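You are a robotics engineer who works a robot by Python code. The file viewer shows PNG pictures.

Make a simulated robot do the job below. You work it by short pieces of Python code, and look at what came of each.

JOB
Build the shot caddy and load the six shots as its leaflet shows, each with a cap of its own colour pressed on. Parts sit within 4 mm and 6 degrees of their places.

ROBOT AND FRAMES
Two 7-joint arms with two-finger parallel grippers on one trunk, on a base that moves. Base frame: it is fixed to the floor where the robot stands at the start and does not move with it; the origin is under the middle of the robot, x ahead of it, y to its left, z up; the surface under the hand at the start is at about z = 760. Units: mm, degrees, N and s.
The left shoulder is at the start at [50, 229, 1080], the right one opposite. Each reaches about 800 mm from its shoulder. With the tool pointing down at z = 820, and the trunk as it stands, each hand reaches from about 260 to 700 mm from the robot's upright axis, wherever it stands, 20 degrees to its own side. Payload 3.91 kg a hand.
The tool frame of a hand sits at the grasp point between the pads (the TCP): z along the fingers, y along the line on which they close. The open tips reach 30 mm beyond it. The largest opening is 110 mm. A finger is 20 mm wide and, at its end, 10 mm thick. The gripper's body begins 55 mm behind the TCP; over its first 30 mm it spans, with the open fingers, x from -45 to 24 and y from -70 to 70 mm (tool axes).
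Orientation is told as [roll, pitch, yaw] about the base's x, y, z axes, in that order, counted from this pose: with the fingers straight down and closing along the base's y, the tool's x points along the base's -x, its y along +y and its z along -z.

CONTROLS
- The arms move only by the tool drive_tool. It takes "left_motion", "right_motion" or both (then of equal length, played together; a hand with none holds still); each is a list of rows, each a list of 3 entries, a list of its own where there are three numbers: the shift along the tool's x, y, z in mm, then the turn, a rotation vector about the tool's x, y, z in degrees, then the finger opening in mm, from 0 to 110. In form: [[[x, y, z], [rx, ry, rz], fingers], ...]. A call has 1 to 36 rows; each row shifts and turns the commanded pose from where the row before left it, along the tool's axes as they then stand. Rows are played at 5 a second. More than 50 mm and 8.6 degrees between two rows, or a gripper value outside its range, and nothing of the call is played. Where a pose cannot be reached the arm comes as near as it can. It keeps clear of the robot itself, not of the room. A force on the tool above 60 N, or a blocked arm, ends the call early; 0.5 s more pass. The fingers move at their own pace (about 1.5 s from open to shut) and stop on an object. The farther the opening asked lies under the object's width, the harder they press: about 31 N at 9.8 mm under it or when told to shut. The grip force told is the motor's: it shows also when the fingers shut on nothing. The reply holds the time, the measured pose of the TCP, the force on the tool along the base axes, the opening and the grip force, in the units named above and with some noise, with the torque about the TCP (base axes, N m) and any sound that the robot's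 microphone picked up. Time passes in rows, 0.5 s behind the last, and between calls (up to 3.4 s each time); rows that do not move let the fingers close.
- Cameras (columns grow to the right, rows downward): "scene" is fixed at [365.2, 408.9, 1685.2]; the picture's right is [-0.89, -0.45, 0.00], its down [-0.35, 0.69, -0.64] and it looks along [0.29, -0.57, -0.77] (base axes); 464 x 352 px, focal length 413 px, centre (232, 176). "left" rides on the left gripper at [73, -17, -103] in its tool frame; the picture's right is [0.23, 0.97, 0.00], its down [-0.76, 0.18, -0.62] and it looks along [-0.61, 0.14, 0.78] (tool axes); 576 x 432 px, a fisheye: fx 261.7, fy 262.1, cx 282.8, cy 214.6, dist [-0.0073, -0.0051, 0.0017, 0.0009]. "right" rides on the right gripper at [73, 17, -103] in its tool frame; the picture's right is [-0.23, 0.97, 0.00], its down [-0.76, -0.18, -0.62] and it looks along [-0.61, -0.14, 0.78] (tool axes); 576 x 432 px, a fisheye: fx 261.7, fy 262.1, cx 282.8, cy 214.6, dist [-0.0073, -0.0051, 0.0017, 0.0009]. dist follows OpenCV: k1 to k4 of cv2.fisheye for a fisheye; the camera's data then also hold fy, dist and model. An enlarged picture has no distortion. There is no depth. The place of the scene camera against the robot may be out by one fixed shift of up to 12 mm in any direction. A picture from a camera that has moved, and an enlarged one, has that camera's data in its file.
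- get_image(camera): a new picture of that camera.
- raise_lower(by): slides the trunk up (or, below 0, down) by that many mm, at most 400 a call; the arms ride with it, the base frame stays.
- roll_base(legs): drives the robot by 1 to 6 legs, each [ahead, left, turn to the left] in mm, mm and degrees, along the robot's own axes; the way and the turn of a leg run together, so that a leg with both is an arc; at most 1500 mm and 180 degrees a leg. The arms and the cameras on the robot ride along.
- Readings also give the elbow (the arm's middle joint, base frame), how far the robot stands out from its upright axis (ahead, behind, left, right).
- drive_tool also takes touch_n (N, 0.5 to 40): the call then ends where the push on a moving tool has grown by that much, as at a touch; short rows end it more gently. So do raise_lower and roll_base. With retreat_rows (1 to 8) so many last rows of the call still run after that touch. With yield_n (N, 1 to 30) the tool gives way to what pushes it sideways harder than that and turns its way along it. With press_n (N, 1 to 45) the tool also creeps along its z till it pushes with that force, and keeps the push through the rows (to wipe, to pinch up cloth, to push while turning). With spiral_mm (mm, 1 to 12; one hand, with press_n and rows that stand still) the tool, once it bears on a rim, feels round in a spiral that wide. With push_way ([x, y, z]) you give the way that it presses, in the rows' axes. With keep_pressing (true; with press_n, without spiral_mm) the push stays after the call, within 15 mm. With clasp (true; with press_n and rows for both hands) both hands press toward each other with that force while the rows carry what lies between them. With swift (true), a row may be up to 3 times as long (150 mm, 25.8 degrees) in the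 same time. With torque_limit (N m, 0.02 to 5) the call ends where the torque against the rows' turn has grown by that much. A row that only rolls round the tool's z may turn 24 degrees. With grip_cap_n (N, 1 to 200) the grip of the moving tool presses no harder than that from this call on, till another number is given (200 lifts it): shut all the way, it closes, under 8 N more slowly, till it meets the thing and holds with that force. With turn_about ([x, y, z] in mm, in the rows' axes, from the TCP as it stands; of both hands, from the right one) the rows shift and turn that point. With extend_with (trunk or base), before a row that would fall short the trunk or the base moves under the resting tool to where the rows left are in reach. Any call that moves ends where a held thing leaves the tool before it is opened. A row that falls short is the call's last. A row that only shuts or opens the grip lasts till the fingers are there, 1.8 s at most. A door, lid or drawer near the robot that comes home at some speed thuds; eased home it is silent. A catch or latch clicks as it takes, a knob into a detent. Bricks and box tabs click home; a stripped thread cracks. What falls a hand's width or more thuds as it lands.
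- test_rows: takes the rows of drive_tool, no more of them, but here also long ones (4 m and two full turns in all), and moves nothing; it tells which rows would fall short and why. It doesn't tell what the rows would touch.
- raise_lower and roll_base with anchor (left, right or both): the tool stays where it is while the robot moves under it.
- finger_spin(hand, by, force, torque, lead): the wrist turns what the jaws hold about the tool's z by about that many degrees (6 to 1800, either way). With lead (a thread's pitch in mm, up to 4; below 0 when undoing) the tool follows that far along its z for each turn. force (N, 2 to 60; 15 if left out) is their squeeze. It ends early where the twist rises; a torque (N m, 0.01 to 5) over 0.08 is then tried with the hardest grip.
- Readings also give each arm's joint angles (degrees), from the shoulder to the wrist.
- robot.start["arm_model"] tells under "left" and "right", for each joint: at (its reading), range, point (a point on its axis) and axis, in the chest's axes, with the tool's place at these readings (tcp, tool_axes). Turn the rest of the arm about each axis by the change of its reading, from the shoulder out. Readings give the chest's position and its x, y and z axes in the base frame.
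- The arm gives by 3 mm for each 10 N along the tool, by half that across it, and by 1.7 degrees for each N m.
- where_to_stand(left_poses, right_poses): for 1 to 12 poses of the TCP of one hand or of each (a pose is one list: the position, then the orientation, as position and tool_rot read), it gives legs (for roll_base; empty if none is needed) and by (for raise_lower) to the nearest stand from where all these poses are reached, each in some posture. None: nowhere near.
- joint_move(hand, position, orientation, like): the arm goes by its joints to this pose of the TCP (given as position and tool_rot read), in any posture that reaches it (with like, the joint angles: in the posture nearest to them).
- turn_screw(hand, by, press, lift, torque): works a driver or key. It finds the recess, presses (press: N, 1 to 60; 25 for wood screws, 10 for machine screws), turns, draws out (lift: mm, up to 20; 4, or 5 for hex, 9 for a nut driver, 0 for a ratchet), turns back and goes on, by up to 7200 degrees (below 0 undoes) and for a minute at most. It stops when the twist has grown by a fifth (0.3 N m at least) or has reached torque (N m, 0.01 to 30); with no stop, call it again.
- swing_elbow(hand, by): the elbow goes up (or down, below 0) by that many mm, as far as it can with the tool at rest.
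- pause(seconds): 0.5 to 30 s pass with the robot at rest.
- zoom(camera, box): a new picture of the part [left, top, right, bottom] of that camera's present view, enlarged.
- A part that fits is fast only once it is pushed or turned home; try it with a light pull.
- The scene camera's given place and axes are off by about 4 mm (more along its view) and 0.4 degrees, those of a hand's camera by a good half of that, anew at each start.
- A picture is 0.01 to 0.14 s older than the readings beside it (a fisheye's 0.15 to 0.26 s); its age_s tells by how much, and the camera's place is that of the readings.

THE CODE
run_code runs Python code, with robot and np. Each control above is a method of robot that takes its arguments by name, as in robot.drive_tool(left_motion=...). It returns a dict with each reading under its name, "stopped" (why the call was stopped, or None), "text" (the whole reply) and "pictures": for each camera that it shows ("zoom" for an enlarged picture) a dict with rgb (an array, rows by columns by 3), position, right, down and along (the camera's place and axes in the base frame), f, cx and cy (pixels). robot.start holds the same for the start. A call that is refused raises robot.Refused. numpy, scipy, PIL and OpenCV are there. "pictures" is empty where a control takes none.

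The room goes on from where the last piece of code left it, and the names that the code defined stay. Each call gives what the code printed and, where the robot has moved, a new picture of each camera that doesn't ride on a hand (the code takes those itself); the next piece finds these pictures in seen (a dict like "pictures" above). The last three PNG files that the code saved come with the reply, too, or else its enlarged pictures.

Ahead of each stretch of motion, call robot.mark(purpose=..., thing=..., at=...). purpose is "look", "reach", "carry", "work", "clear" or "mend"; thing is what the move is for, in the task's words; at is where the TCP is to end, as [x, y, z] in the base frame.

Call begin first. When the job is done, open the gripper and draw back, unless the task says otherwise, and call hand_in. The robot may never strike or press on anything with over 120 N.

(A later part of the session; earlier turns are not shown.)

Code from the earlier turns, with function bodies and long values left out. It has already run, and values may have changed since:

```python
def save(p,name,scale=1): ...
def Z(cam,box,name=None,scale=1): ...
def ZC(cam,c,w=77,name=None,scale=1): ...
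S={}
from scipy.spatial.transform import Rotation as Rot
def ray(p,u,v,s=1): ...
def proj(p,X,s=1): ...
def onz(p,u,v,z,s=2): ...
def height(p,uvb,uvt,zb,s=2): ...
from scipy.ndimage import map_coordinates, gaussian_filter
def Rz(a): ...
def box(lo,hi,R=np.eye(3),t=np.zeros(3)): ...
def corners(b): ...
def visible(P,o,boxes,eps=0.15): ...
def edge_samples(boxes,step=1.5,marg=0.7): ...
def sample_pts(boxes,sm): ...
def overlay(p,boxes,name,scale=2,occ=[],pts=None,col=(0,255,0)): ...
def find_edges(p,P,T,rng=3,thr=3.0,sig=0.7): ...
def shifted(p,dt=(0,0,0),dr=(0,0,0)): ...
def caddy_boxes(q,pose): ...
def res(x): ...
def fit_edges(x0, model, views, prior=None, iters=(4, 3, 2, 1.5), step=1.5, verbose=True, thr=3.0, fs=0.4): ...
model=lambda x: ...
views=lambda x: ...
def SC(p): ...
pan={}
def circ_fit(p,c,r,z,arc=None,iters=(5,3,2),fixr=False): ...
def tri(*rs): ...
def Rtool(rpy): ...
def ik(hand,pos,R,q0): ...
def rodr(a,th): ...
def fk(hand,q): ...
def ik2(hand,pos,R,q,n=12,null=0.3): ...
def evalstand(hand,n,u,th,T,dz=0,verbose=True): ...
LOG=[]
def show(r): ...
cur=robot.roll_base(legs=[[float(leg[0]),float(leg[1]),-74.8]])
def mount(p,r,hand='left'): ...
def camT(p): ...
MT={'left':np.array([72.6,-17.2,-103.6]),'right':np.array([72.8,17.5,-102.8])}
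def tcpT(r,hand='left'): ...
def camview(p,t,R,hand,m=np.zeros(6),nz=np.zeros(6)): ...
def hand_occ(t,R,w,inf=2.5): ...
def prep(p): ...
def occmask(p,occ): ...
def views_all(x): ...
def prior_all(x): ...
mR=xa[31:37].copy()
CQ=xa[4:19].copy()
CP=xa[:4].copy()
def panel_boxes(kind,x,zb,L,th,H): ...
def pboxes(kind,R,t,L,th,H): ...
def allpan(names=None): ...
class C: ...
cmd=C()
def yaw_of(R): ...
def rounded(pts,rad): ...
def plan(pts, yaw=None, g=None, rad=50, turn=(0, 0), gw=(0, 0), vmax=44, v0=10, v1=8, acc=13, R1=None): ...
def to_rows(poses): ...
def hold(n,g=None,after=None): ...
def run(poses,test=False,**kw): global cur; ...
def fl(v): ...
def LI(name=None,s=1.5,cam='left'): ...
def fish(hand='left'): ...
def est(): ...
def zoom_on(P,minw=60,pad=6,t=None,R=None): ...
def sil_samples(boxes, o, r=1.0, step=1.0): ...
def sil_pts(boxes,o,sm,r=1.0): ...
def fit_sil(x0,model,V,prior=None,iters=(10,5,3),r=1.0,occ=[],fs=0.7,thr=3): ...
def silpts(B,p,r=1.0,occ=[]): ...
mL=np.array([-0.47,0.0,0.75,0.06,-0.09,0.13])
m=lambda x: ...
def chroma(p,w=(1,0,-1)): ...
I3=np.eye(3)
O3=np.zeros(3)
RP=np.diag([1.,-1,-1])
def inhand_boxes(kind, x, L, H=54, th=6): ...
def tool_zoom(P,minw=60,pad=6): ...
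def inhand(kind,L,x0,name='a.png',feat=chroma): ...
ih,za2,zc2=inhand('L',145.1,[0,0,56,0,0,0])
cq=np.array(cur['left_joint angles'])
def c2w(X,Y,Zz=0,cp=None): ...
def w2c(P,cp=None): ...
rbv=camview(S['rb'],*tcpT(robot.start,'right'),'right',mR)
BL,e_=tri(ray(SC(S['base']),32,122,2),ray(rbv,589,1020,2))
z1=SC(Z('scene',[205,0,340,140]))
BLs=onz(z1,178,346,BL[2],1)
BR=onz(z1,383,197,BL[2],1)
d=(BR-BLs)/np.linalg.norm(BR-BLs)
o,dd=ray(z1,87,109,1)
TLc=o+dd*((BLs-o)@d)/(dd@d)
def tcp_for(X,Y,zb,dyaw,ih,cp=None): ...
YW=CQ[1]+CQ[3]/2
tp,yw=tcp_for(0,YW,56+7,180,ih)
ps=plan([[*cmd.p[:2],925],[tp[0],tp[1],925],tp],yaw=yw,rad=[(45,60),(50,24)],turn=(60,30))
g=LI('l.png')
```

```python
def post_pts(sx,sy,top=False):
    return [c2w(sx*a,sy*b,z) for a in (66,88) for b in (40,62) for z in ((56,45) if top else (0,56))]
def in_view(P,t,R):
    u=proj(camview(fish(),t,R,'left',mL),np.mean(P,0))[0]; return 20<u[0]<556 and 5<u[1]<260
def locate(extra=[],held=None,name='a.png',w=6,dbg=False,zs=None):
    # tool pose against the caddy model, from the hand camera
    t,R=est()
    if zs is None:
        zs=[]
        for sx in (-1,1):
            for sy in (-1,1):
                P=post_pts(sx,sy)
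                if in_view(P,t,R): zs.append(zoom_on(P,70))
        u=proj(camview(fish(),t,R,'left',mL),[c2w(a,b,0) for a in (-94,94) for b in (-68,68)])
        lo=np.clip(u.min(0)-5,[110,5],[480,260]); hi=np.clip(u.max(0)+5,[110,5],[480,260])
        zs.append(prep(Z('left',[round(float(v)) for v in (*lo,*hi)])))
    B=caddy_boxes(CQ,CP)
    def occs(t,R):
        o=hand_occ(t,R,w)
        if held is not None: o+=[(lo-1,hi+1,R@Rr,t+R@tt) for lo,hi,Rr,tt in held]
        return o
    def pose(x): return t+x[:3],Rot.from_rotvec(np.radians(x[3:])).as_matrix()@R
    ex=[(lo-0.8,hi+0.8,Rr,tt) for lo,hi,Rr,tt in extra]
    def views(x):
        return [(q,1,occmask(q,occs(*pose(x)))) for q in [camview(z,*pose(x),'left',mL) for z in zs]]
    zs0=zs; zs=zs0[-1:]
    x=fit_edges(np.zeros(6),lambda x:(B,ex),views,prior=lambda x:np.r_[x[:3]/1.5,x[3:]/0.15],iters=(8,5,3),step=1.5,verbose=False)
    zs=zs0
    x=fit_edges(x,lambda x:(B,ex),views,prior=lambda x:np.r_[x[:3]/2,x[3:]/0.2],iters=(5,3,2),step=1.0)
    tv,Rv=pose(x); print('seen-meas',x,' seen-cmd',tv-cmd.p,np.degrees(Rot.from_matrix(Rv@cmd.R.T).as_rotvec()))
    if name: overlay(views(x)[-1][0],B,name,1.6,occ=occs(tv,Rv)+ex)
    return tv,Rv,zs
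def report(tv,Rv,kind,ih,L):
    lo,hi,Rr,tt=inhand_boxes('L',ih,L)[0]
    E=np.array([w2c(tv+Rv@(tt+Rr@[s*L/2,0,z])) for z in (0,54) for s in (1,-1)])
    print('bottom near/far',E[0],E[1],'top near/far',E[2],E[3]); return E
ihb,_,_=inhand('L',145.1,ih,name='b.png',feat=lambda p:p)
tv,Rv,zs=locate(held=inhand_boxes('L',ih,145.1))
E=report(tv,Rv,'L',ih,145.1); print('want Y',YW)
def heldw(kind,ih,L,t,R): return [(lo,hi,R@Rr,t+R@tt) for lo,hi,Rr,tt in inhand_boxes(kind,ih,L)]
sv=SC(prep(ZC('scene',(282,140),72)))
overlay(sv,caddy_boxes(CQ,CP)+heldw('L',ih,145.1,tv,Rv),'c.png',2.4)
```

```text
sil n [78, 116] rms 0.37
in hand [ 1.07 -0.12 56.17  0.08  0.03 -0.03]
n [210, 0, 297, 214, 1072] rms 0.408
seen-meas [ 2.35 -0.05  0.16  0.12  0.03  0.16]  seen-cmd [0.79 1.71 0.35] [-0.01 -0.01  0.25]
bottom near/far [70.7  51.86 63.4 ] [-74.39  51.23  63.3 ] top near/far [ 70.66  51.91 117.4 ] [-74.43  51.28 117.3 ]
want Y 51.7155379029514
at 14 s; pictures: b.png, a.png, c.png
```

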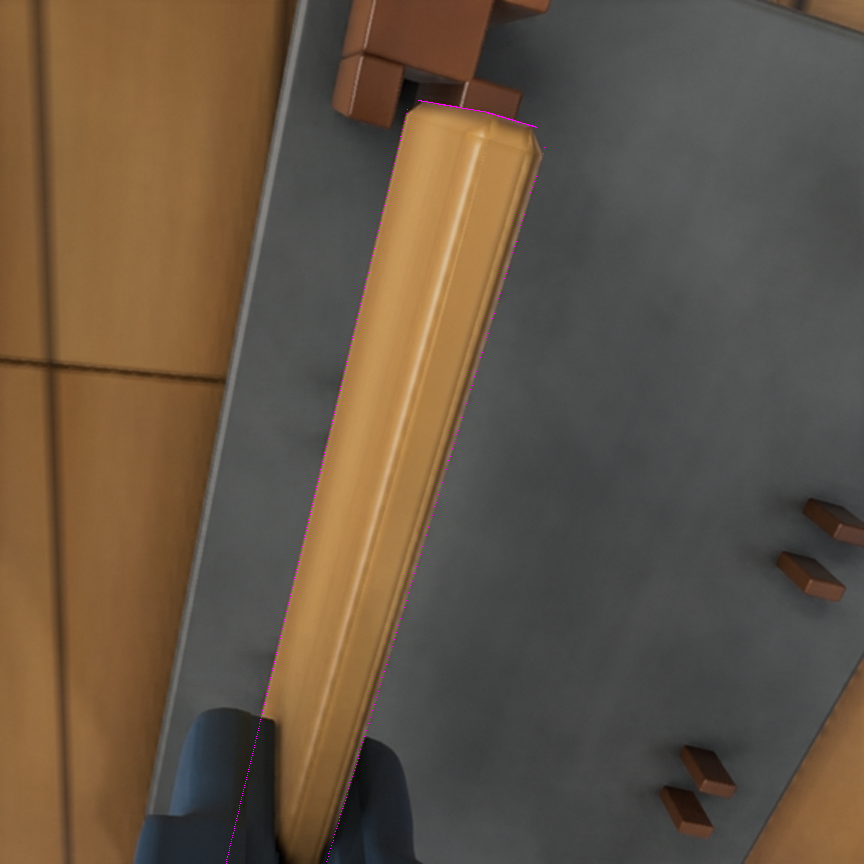

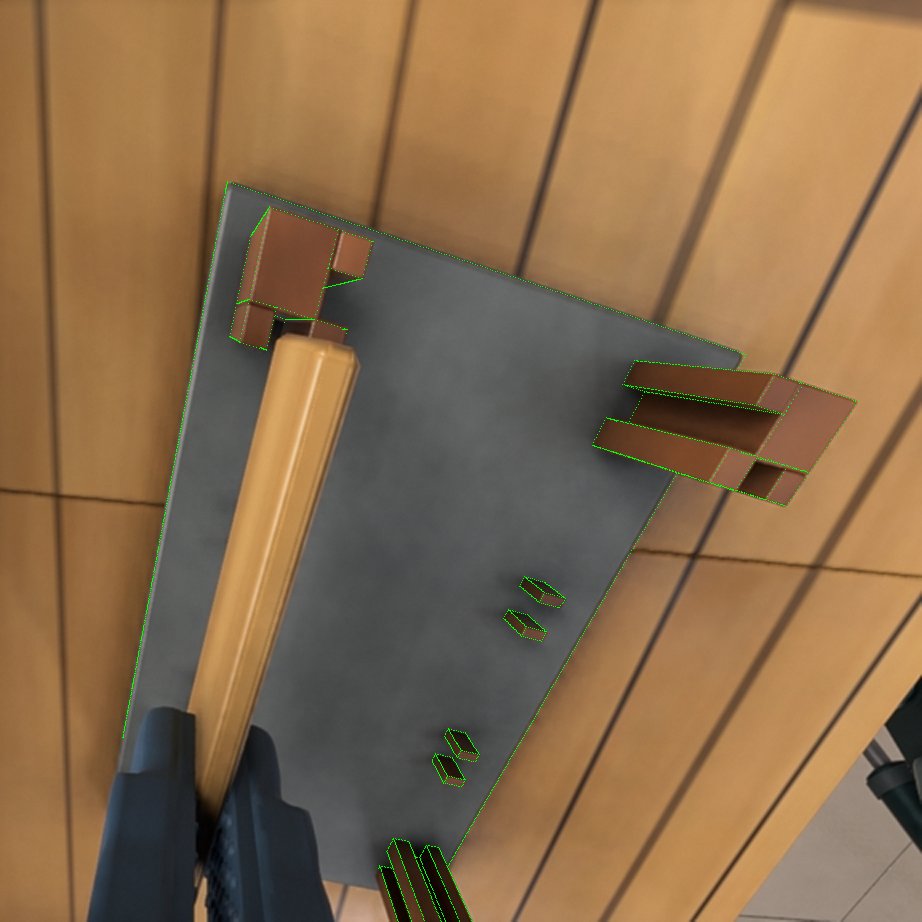

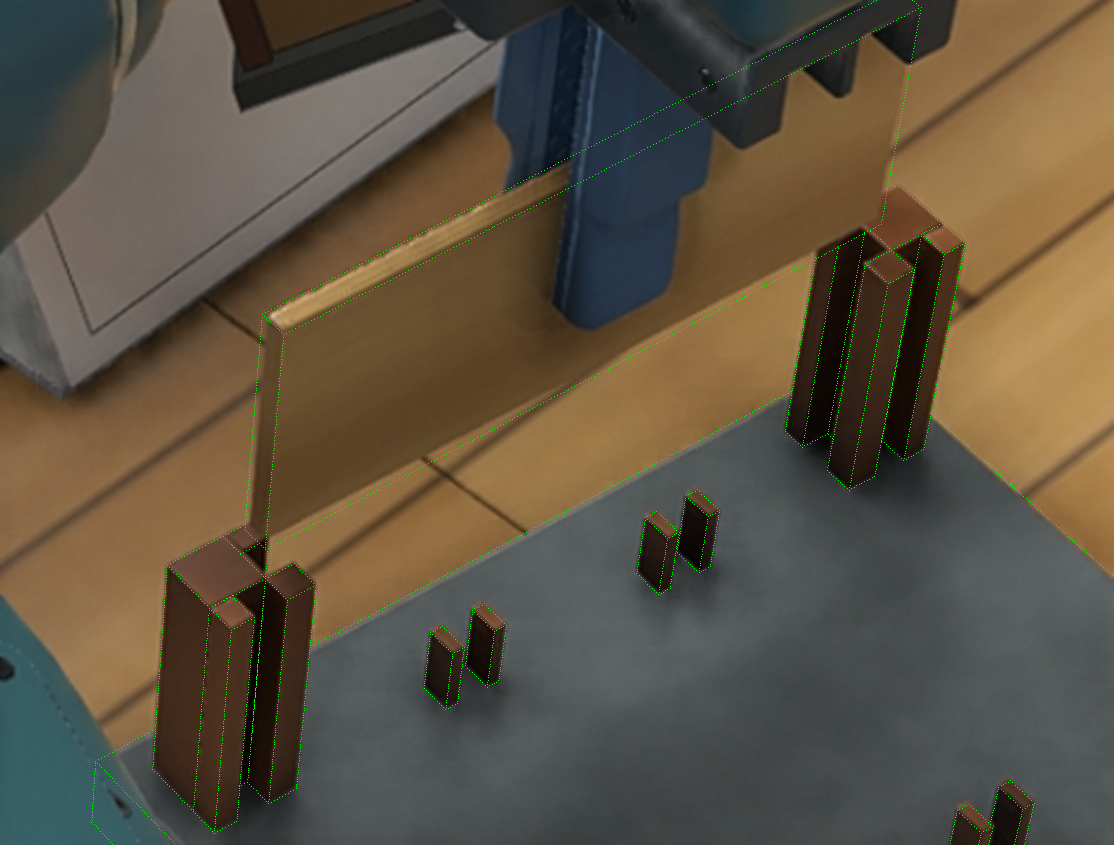

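```python
def insert(tv,Rv,X,Y,dyaw,ih,first=3,over=2.0,touch=5,slow=[(0,11)],keep_tilt=True):
    tp,yw=tcp_for(X,Y,0,dyaw,ih)
    dy=(yw-yaw_of(Rv)+180)%360-180
    d=tp-tv; print('correction',w2c(CP[:3]+d),'yaw',round(dy,2))
    R1=Rz(dy)@cmd.R; p=cmd.p+[d[0],d[1],0]; D=-d[2]; zs_=[first]; z=first; v=2.
    while z<D+over-1e-6:
        if any(a<=z<b for a,b in slow): v=2.
        elif z>D-3: v=1.25
        else: v=min(v+1.5,5,max(2,(D-2-z)*0.6))
        z=min(z+v,D+over); zs_.append(z)
    ps=[(p-[0,0,z],R1,cmd.g) for z in zs_]; z0=cur['left_position'][2]; old=(ps[-1][0].copy(),R1)
    run(ps,touch_n=touch); print('went down',round(z0-cur['left_position'][2],1),'of',round(D,1),'rows',len(ps))
    return old
robot.mark(purpose='carry',thing='first long wall down into the back slots',at=fl(tp-[0,0,63]))
aim=insert(tv,Rv,0,YW,180,ih)
print(cur['text'][:80])
g=LI('l.png')
```

```text
correction [  1.88   0.12 -63.35] yaw -0.25
stopped: None | t 18.0 | pos [601.7, -390.4, 833.3] rot [-0.1, 0.0, 61.1] F [-0.4, 0.0, 2.7] M [0.0, 0.01, -0.01] w 5.2 gf 31.0 | q [86.0, 39.6, -93.2, 65.8, -90.6, 83.4, -17.8]
    ["left joints allow a turn about the tool's z of: [150.0, -190.0]"]
    meas-cmd [-0.67  0.68  2.54] [-0.05 -0.09 -0.17]
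went down 63.0 of 63.3 rows 20
t: 18.0
left_position: [601.7, -390.4, 833.3]
left_tool_rot: [-0.1, 0.0, 61.1]
l
at 18 s; pictures: scene, l.png
```

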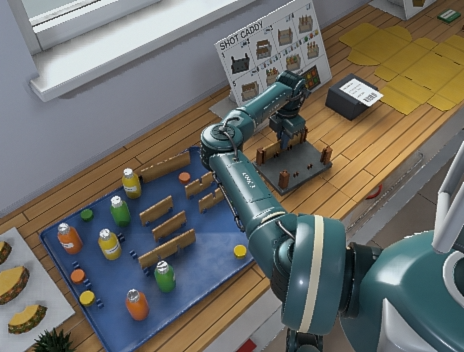

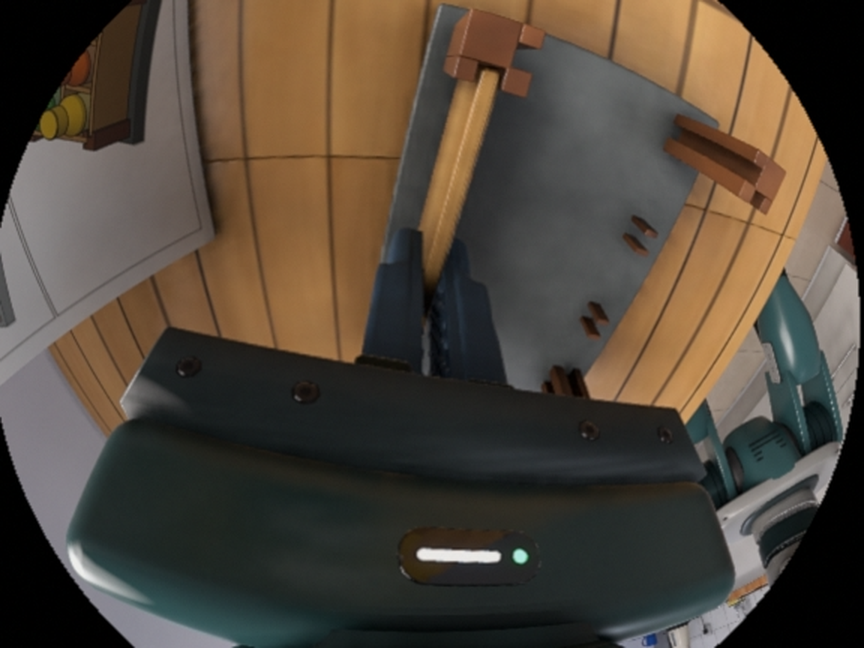

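```python
tv2,Rv2,zs=locate(held=inhand_boxes('L',ih,145.1)); E=report(tv2,Rv2,'L',ih,145.1)
placed=[]
def placed_box(kind,X,Y,dyaw,L): return pboxes(kind,Rz(CP[3]+dyaw),c2w(X,Y,0),L,6,54)
if abs(E[:2,2]).max()<1.5:
    placed+=placed_box('L',0,YW,0,145.1)
    x=pan['L1']['x']; tgt=np.array([x[0]-1.5,x[1],875])
    robot.mark(purpose='clear',thing='first long wall',at=fl([*cmd.p[:2],880]))
    run(hold(1,22))
    robot.mark(purpose='reach',thing='second long wall of the caddy',at=fl([tgt[0],tgt[1],820]))
    ps=plan([[*cmd.p[:2],900],[tgt[0],tgt[1],900],tgt],yaw=x[2]+180,g=30,rad=[(30,60),(60,20)],turn=(45,20),gw=(50,50))
    run(ps); g=LI('l.png')
```

```text
n [290, 216, 848] rms 0.4
seen-meas [ 1.66  1.36 -1.37  0.14  0.34  0.22]  seen-cmd [0.99 2.04 1.17] [0.09 0.25 0.05]
bottom near/far [72.24 51.16 -1.07] [-72.86  51.66  -1.28] top near/far [72.17 51.47 52.92] [-72.93  51.98  52.72]
stopped: None | t 18.6 | pos [601.7, -390.4, 830.6] rot [-0.1, 0.0, 61.1] F [0.6, 0.2, -0.4] M [0.02, -0.03, -0.01] w 22.3 gf 0.0 | q [85.8, 39.6, -93.3, 65.8, -90.7, 83.2, -17.8]
    ["left joints allow a turn about the tool's z of: [150.0, -190.0]"]
    meas-cmd [-0.67  0.68 -0.16] [-0.05 -0.09 -0.17]
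stopped: None | t 21.6 | pos [863.0, -179.4, 877.2] rot [-0.1, -0.1, 57.7] F [-0.3, -0.1, -0.3] M [0.01, -0.01, -0.01] w 30.6 gf 0.1 | q [91.0, 74.4, -93.2, 62.2, -88.9, 88.1, -59.9]
    ["left joints allow a turn about the tool's z of: [110.0, -230.0]"]
    meas-cmd [-0.89 -0.59  2.2 ] [ 0.03 -0.14  0.18]
at 22 s; pictures: scene, a.png, l.png
```

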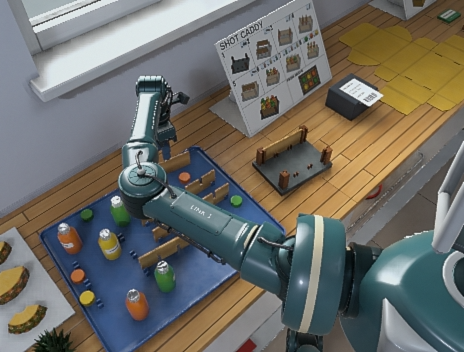

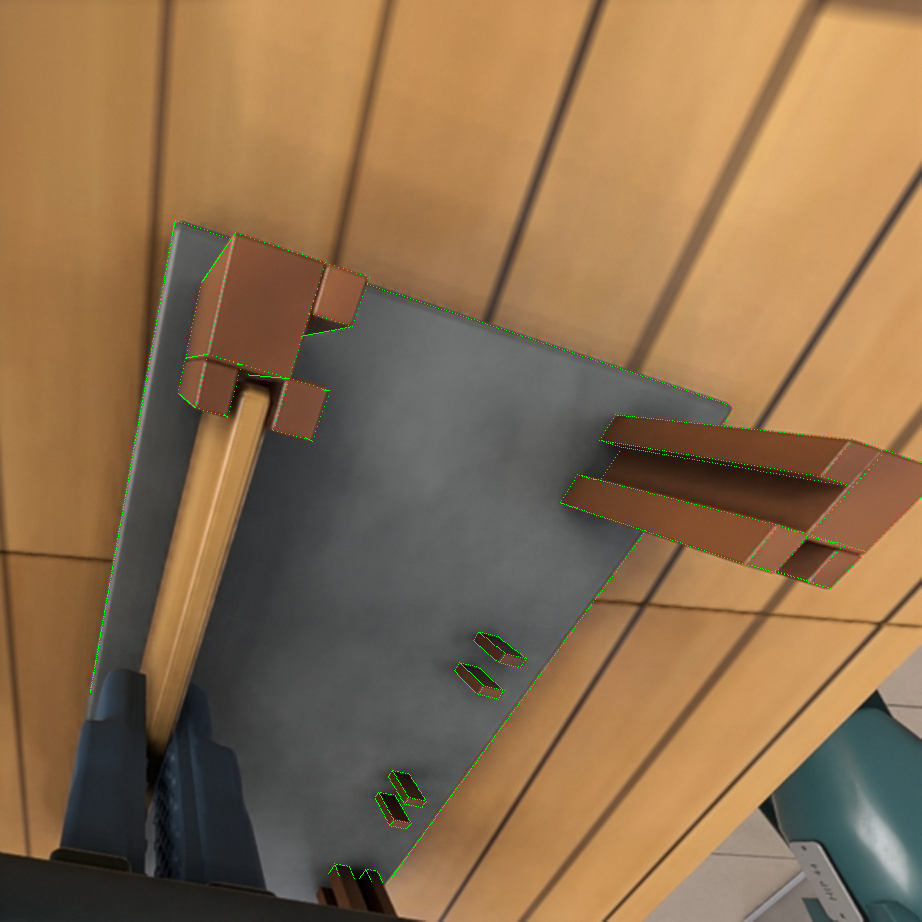

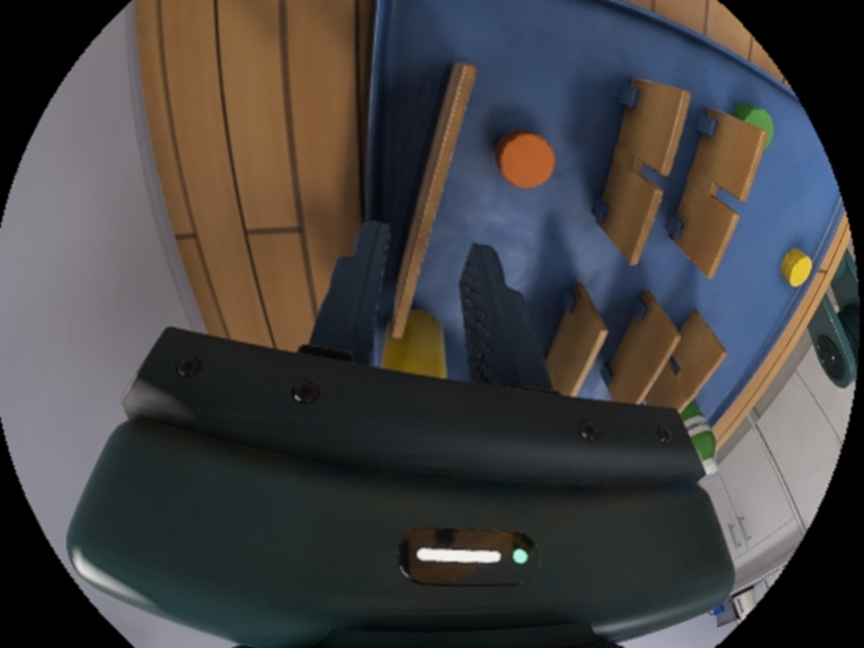

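```python
def sight_panel(nm,L,freeL=False,name='a.png'):
    t,R=cmd.p,cmd.R; x=pan[nm]['x']; kind=nm[0]
    cs=corners(panel_boxes('L',x,763.5,L,6,54)[0])
    zz=[zoom_on(cs[[1,3,5,7]],80),zoom_on(cs[[0,2,4,6]],80),zoom_on(cs)]
    V=[chroma(camview(z,t,R,'left',mL)) for z in zz]
    m=lambda x:panel_boxes('L',x,x[3],x[4],6,54)
    occ=hand_occ(t,R,cmd.g)
    if kind=='C': occ+=[box([-7,-5,26],[7,5,56],Rz(x[2]),[x[0],x[1],763.5])]
    if kind in 'CE': occ+=[box([s*26,-9,-1],[s*45,9,17],Rz(x[2]),[x[0],x[1],763.5]) for s in (-1,1)]
    pr=lambda x:[(x[3]-763.5)*0.7,(x[4]-L)*(0.7 if freeL else 20)]
    x1=fit_sil([x[0]-1,x[1],x[2],763.5,L],m,V[2:],occ=occ,iters=(12,8,4),prior=pr)
    x1=fit_sil(x1,m,V,occ=occ,iters=(8,5,3),prior=pr)
    print(nm,x1,'in tool',(np.r_[x1[:2],x1[3]]-t)@R,'prev',x[:3])
    overlay(V[2],[],name,1.5,pts=silpts(m(x1),V[2])); return x1
x1=sight_panel('L1',145.1)
```

```text
sil n [245] rms 0.43
  sil n [88, 89, 241] rms 0.42
L1 [ 862.77 -179.86 -122.93  759.91  145.09] in tool [  1.49   0.39 115.09] prev [ 865.39 -178.81 -122.48]
at 22 s; pictures: a.png
```

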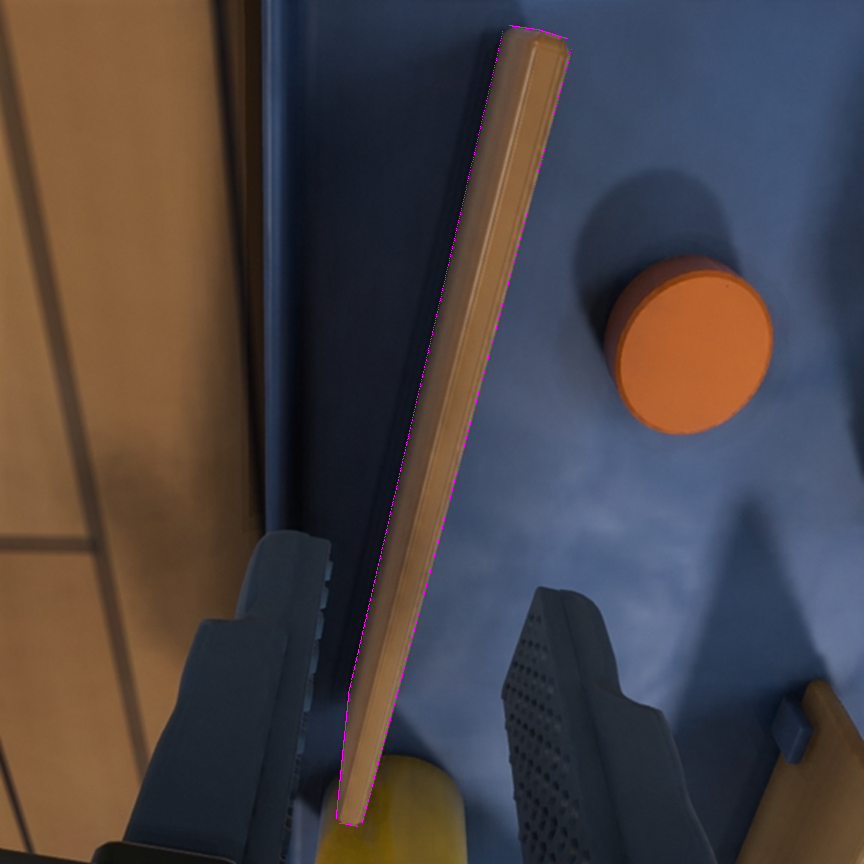

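```python
def grasp_panel(x1,depth=56.5,dx=0,g=22):
    R=Rtool([0,0,x1[2]+180]); p=np.r_[x1[:2],x1[3]+depth]-R@[dx,0,0]
    ps=plan([p+[0,0,32],p],yaw=x1[2]+180,g=g,rad=10,turn=(0,28),vmax=25)
    ps+=hold(2,0,ps); run(ps)
def resync():
    t,R=tcpT(cur); cmd.p=t.copy()
grasp_panel(x1)
ih,_,_=inhand('L',145.1,[0,0,56.5,0,0,0],name='b.png')
if 4<cur['left_gripper_width']<7 and abs(ih[0])<4:
    resync()
    tp,yw=tcp_for(0,-YW,56+7,180,ih)
    robot.mark(purpose='carry',thing='second long wall into the front slots of the caddy base',at=fl(tp-[0,0,63]))
    ps=plan([[*cmd.p[:2],925],[tp[0],tp[1],925],tp],yaw=yw,rad=[(40,50),(40,24)],turn=(60,30))
    run(ps)
    tv,Rv,zs=locate(held=inhand_boxes('L',ih,145.1),extra=placed); E=report(tv,Rv,'L',ih,145.1)
    sv=SC(prep(ZC('scene',(300,160),72)))
    overlay(sv,caddy_boxes(CQ,CP)+placed+heldw('L',ih,145.1,tv,Rv),'c.png',2.2)
```

```text
stopped: None | t 23.7 | pos [861.5, -180.3, 818.7] rot [0.0, -0.1, 57.0] F [0.0, 0.1, 1.1] M [0.01, 0.01, 0.0] w 5.4 gf 31.1 | q [83.2, 73.0, -94.5, 60.6, -86.5, 79.6, -61.0]
    ["left joints allow a turn about the tool's z of: [110.0, -230.0]"]
    meas-cmd [-1.27 -0.44  2.29] [ 0.08 -0.05 -0.07]
  sil n [76, 114] rms 0.37
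in hand [-1.45  0.2  56.22  0.22  0.28  0.2 ]
stopped: None | t 27.1 | pos [513.4, -342.2, 894.2] rot [-0.1, -0.2, 61.7] F [0.2, -0.8, -0.7] M [0.02, -0.01, 0.01] w 5.4 gf 31.3 | q [92.5, 43.8, -91.5, 90.6, -88.3, 90.5, 3.1]
    ["left joints allow a turn about the tool's z of: [170.0, -170.0]"]
    meas-cmd [ 2.    0.16 -2.03] [ 0.13 -0.18  0.  ]
n [0, 187, 227, 268, 1206] rms 0.407
seen-meas [ 1.65  1.11  2.06  0.12 -0.07  0.15]  seen-cmd [3.64 1.28 0.03] [ 0.25 -0.25  0.16]
bottom near/far [ 69.62 -48.64  62.97] [-75.48 -49.03  63.12] top near/far [ 69.67 -48.93 116.97] [-75.43 -49.32 117.12]
at 27 s; pictures: scene, b.png, a.png, c.png
```

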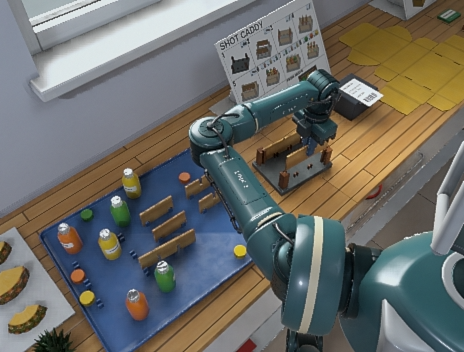

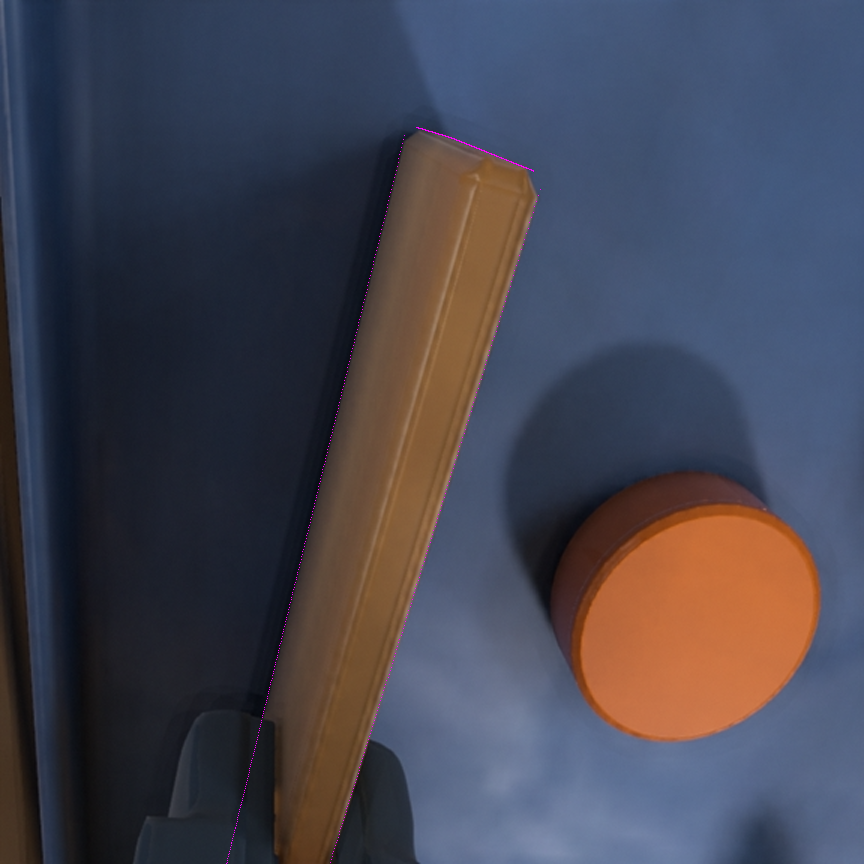

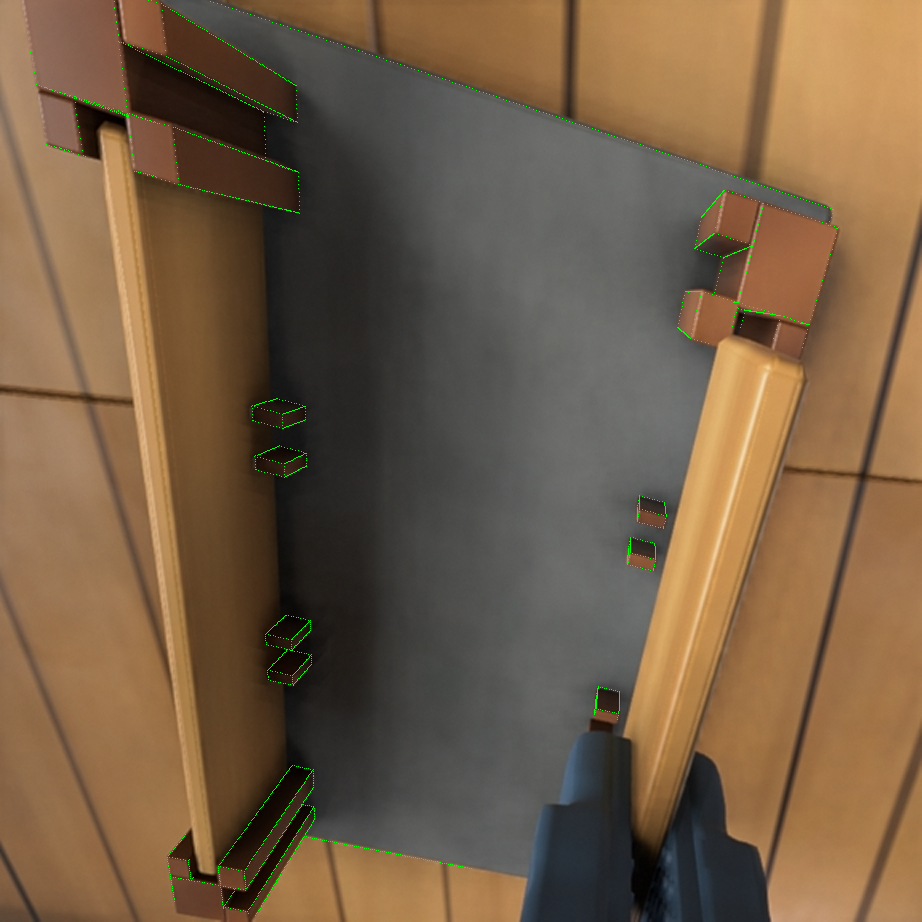

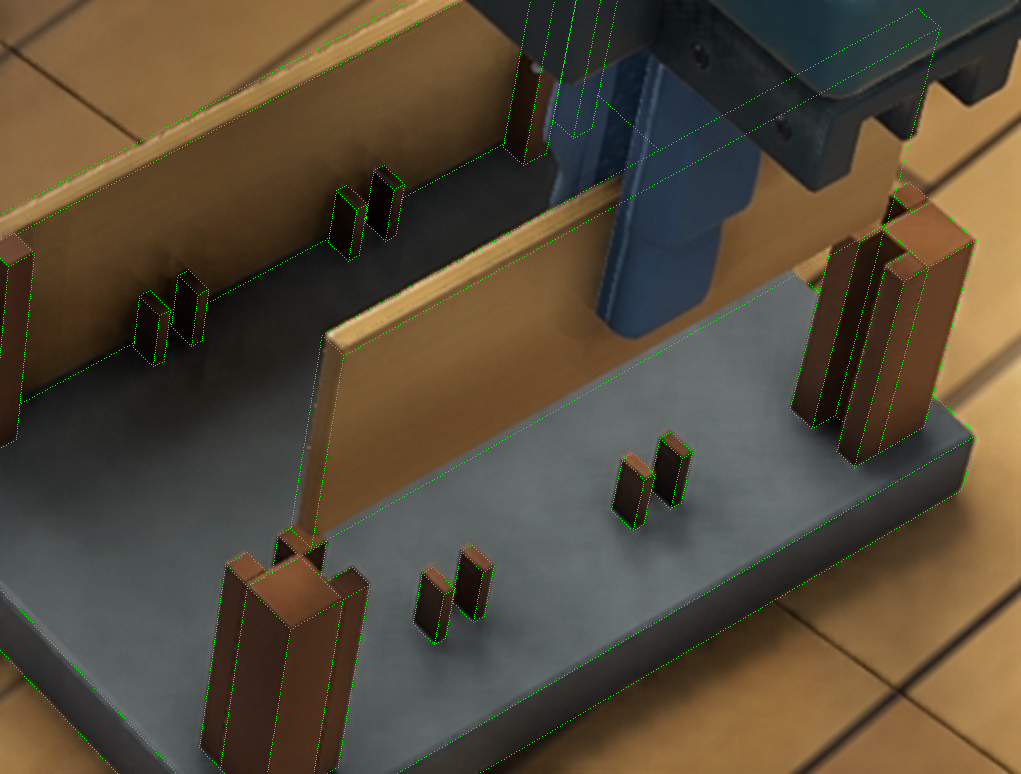

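```python
def nudge(tv,Rv,X,Y,dyaw,ih,down=3):
    tp,yw=tcp_for(X,Y,0,dyaw,ih); dy=(yw-yaw_of(Rv)+180)%360-180; d=tp-tv
    print('nudge',w2c(CP[:3]+d)[:2],round(dy,2))
    run([(cmd.p+[d[0],d[1],-down],Rz(dy)@cmd.R,cmd.g)])
ih,_,_=inhand('L',145.1,ih*[1,1,1,1,0,0],name='b.png',feat=lambda p:p)
E=report(tv,Rv,'L',ih,145.1)
nudge(tv,Rv,0,-YW,180,ih)
tv,Rv,zs=locate(held=inhand_boxes('L',ih,145.1),extra=placed); E=report(tv,Rv,'L',ih,145.1)
```

```text
sil n [76, 111] rms 0.48
in hand [-1.38 -0.09 56.46  0.14  0.26 -0.21]
bottom near/far [ 69.67 -48.63  62.71] [-75.43 -49.23  62.9 ] top near/far [ 69.74 -48.53 116.71] [-75.36 -49.13 116.9 ]
nudge [ 2.79 -2.88] -0.24
stopped: None | t 27.8 | pos [508.9, -342.8, 891.7] rot [0.0, -0.3, 61.7] F [1.0, -0.8, -0.6] M [-0.01, 0.0, 0.0] w 5.4 gf 30.5 | q [91.5, 43.4, -91.9, 90.8, -88.9, 89.4, 3.8]
    ["left joints allow a turn about the tool's z of: [170.0, -160.0]"]
    meas-cmd [ 1.37  0.64 -1.53] [ 0.26 -0.14  0.24]
n [0, 27, 69, 83, 575] rms 0.435
seen-meas [ 0.83  0.11 -0.82 -0.14 -0.1   0.11]  seen-cmd [ 2.2   0.75 -2.35] [ 0.13 -0.24  0.35]
bottom near/far [ 73.73 -52.53  57.47] [-71.37 -53.03  57.37] top near/far [ 73.69 -52.48 111.47] [-71.41 -52.98 111.37]
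at 28 s; pictures: scene, b.png, a.png
```

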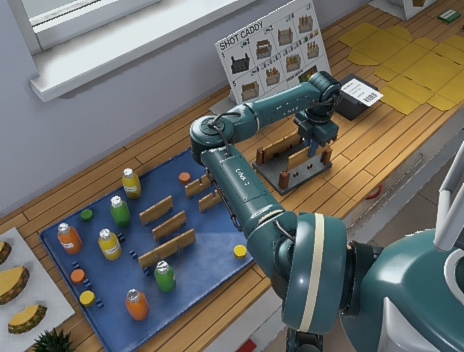

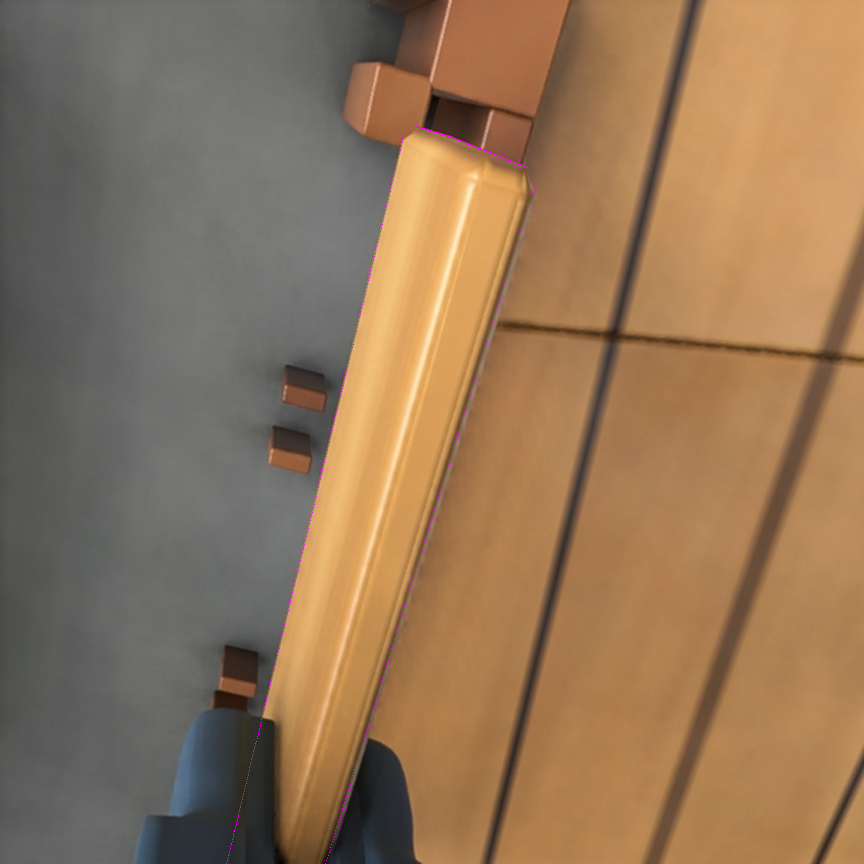

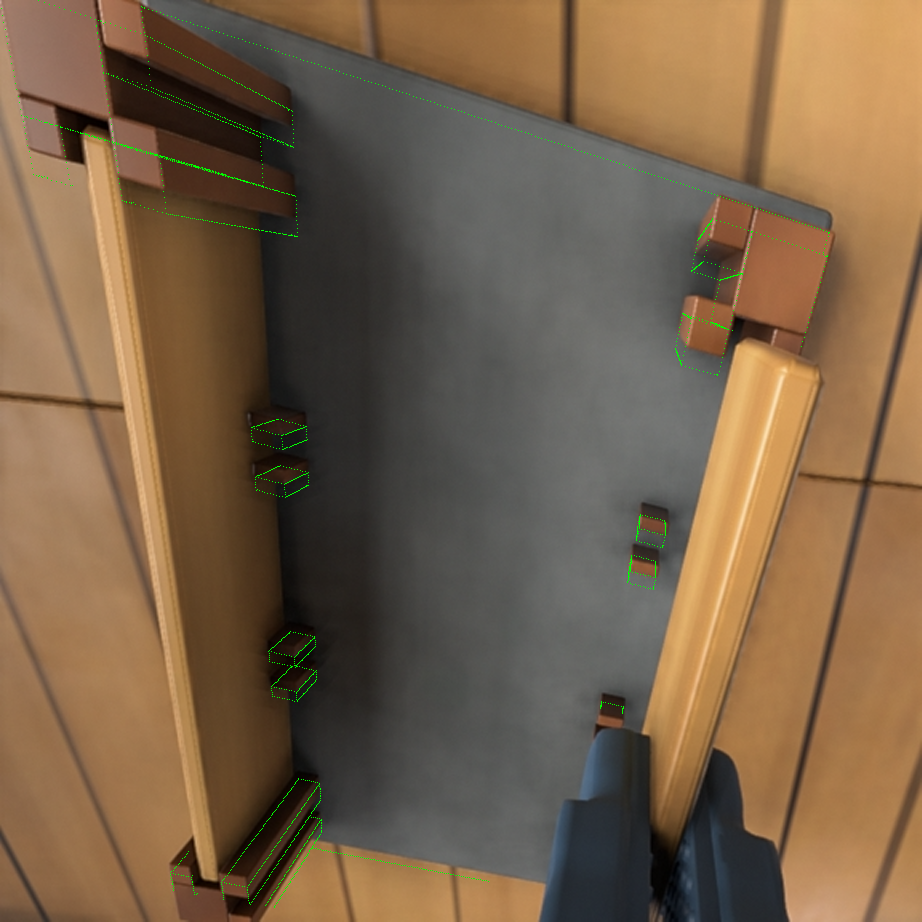

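```python
def coarse(z,t,R,B,ex,occ,rng=6.0):
    q=camview(z,t,R,'left',mL); sm=edge_samples(B,1.5); P,T=sample_pts(B,sm)
    v=visible(P,q['position'],B+ex+occ); P=P[v];T=T[v]
    im=np.array(z['rgb']).astype(float); Gx=[gaussian_filter(im[:,:,c],1.5,order=(0,1)) for c in range(3)]; Gy=[gaussian_filter(im[:,:,c],1.5,order=(1,0)) for c in range(3)]
    Gx=np.stack(Gx,-1);Gy=np.stack(Gy,-1)
    u=proj(q,P); tt=proj(q,P+T*.5)-u; tt/=np.linalg.norm(tt,axis=1,keepdims=True)+1e-9; n=np.c_[-tt[:,1],tt[:,0]]
    best=[]
    for dz in np.arange(-4,4.1,1.0):
        for dx in np.arange(-rng,rng+.1,0.6):
            for dy in np.arange(-rng,rng+.1,0.6):
                u=proj(q,P-[dx,dy,dz]).astype(int); ok=(u[:,0]>=0)&(u[:,0]<576)&(u[:,1]>=0)&(u[:,1]<576); u=u[ok]
                g=np.linalg.norm(Gx[u[:,1],u[:,0]]*n[ok,:1]+Gy[u[:,1],u[:,0]]*n[ok,1:],axis=1)
                best.append((np.minimum(g,8).sum(),dx,dy,dz))
    best.sort(reverse=True); return np.array(best[0][1:])
def locate(extra=[],held=None,name='a.png',w=6,zs=None,B=None):
    t,R=est(); R=Rot.from_matrix([R,cmd.R]).mean().as_matrix()
    if zs is None:
        zs=[]
        for sx in (-1,1):
            for sy in (-1,1):
                P=post_pts(sx,sy)
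                if in_view(P,t,R): zs.append(zoom_on(P,70))
        u=proj(camview(fish(),t,R,'left',mL),[c2w(a,b,z) for a in (-94,94) for b in (-68,68) for z in (0,40)])
        lo=np.clip(u.min(0)-5,[110,5],[480,260]); hi=np.clip(u.max(0)+5,[110,5],[480,260])
        zs.append(prep(Z('left',[round(float(v)) for v in (*lo,*hi)])))
    B=caddy_boxes(CQ,CP)
    def occs(t,R):
        o=hand_occ(t,R,w)
        if held is not None: o+=[(lo-1,hi+1,R@Rr,t+R@tt) for lo,hi,Rr,tt in held]
        return o
    def pose(x): return t+x[:3],Rot.from_rotvec(np.radians(x[3:])).as_matrix()@R
    ex=[(lo-0.8,hi+0.8,Rr,tt) for lo,hi,Rr,tt in extra]
    def mkviews(zz): return lambda x:[(q,1,occmask(q,occs(*pose(x)))) for q in [camview(z,*pose(x),'left',mL) for z in zz]]
    x=np.r_[coarse(zs[-1],t,R,B,ex,occs(t,R)),0,0,0]
    x=fit_edges(x,lambda x:(B,ex),mkviews(zs[-1:]),prior=lambda x:np.r_[x[:3]/3,x[3:]/0.15],iters=(3,2),step=1.5,verbose=False)
    x=fit_edges(x,lambda x:(B,ex),mkviews(zs),prior=lambda x:np.r_[x[:3]/3,x[3:]/0.2],iters=(4,3,2),step=1.0)
    tv,Rv=pose(x); print('seen-meas',x[:3],' seen-cmd',tv-cmd.p,np.degrees(Rot.from_matrix(Rv@cmd.R.T).as_rotvec()))
    if name: overlay(mkviews(zs)(x)[-1][0],B,name,1.5,occ=occs(tv,Rv)+ex)
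    return tv,Rv,zs
tv,Rv,zs=locate(held=inhand_boxes('L',ih,145.1),extra=placed,zs=zs); E=report(tv,Rv,'L',ih,145.1)
print(cur['left_joint angles'],LOG[-2][2]['left_joint angles'])
sv=SC(prep(ZC('scene',(300,160),72)))
overlay(sv,caddy_boxes(CQ,CP)+placed+heldw('L',ih,145.1,tv,Rv),'c.png',2.2)
```

```text
n [0, 162, 227, 304, 1163] rms 0.41
seen-meas [ 2.28  2.5  -0.66]  seen-cmd [ 3.64  3.15 -2.19] [ 0.22 -0.18  0.37]
bottom near/far [ 70.88 -52.48  57.55] [-74.22 -53.03  57.6 ] top near/far [ 70.89 -52.33 111.55] [-74.2  -52.89 111.6 ]
[91.5, 43.4, -91.9, 90.8, -88.9, 89.4, 3.8] [92.5, 43.8, -91.5, 90.6, -88.3, 90.5, 3.1]
at 28 s; pictures: a.png, c.png
```

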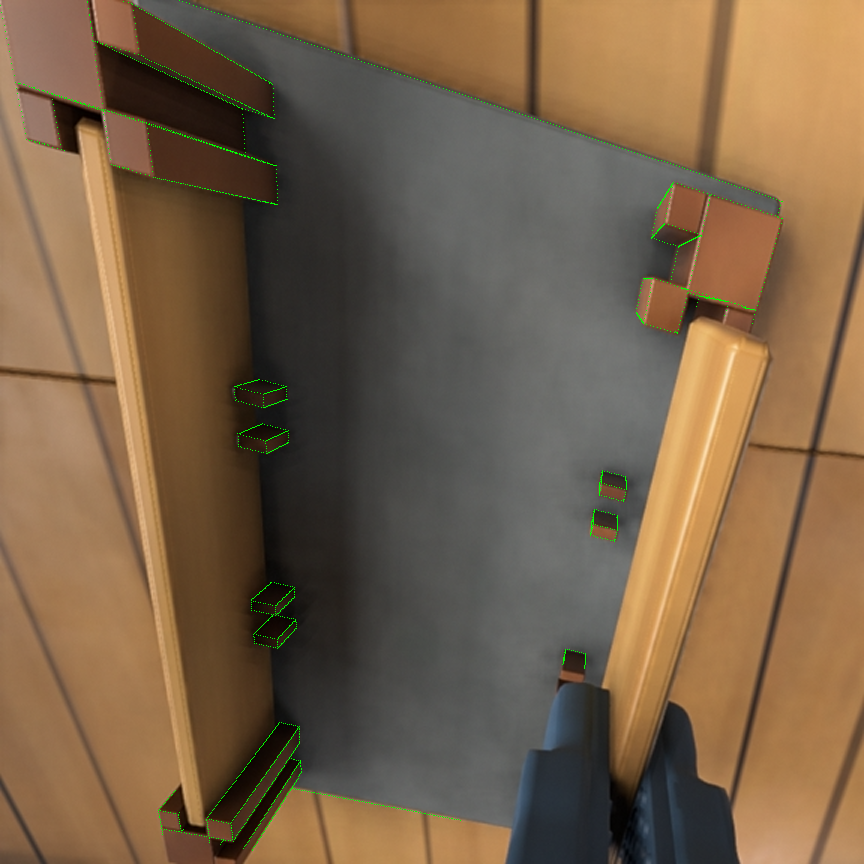

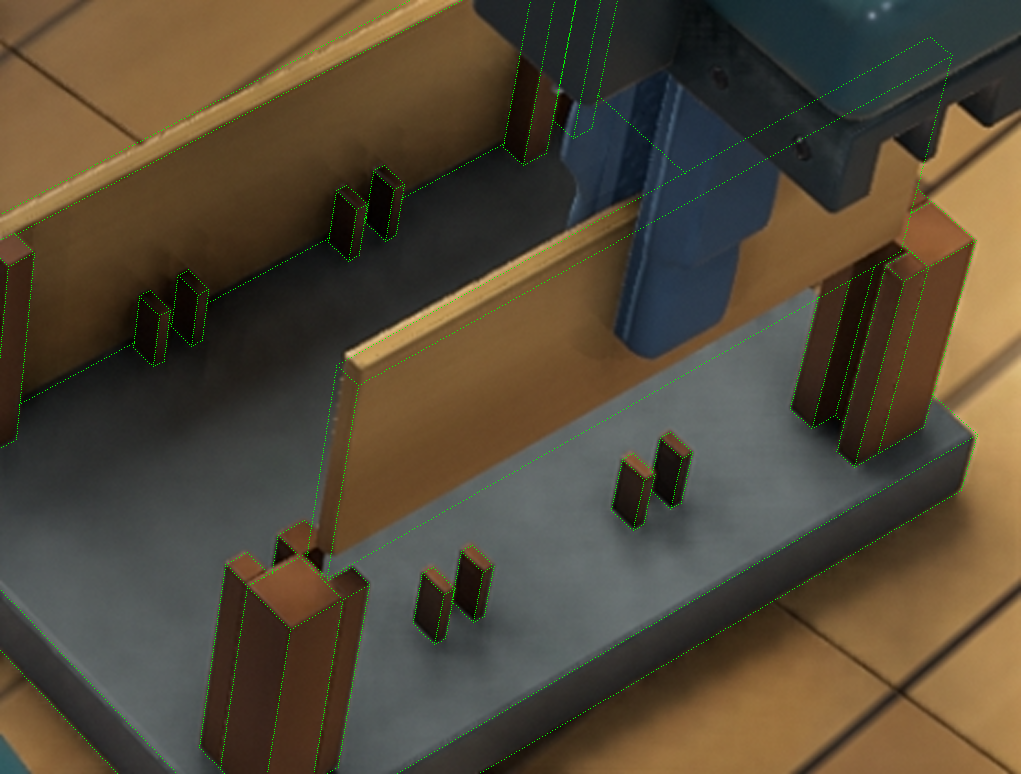

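```python
print([z['age_s'] for z in zs],sv['age_s'])
tv,Rv,zs=locate(held=inhand_boxes('L',ih,145.1),extra=placed); E=report(tv,Rv,'L',ih,145.1)
print([z['age_s'] for z in zs], zs[0]['position'])
sv=SC(prep(ZC('scene',(300,160),72)))
overlay(sv,caddy_boxes(CQ,CP)+placed+heldw('L',ih,145.1,tv,Rv),'c.png',2.2)
```

```text
[0.192, 0.192, 0.192, 0.192, 0.192] 0.076
n [0, 169, 224, 291, 1219] rms 0.411
seen-meas [ 2.25  2.51 -0.68]  seen-cmd [ 3.61  3.16 -2.21] [ 0.21 -0.19  0.38]
bottom near/far [ 70.89 -52.49  57.55] [-74.21 -53.06  57.58] top near/far [ 70.9  -52.36 111.55] [-74.2  -52.93 111.57]
[0.192, 0.192, 0.192, 0.192, 0.192] [ 488.6 -417.5  995. ]
at 28 s; pictures: a.png, c.png
```

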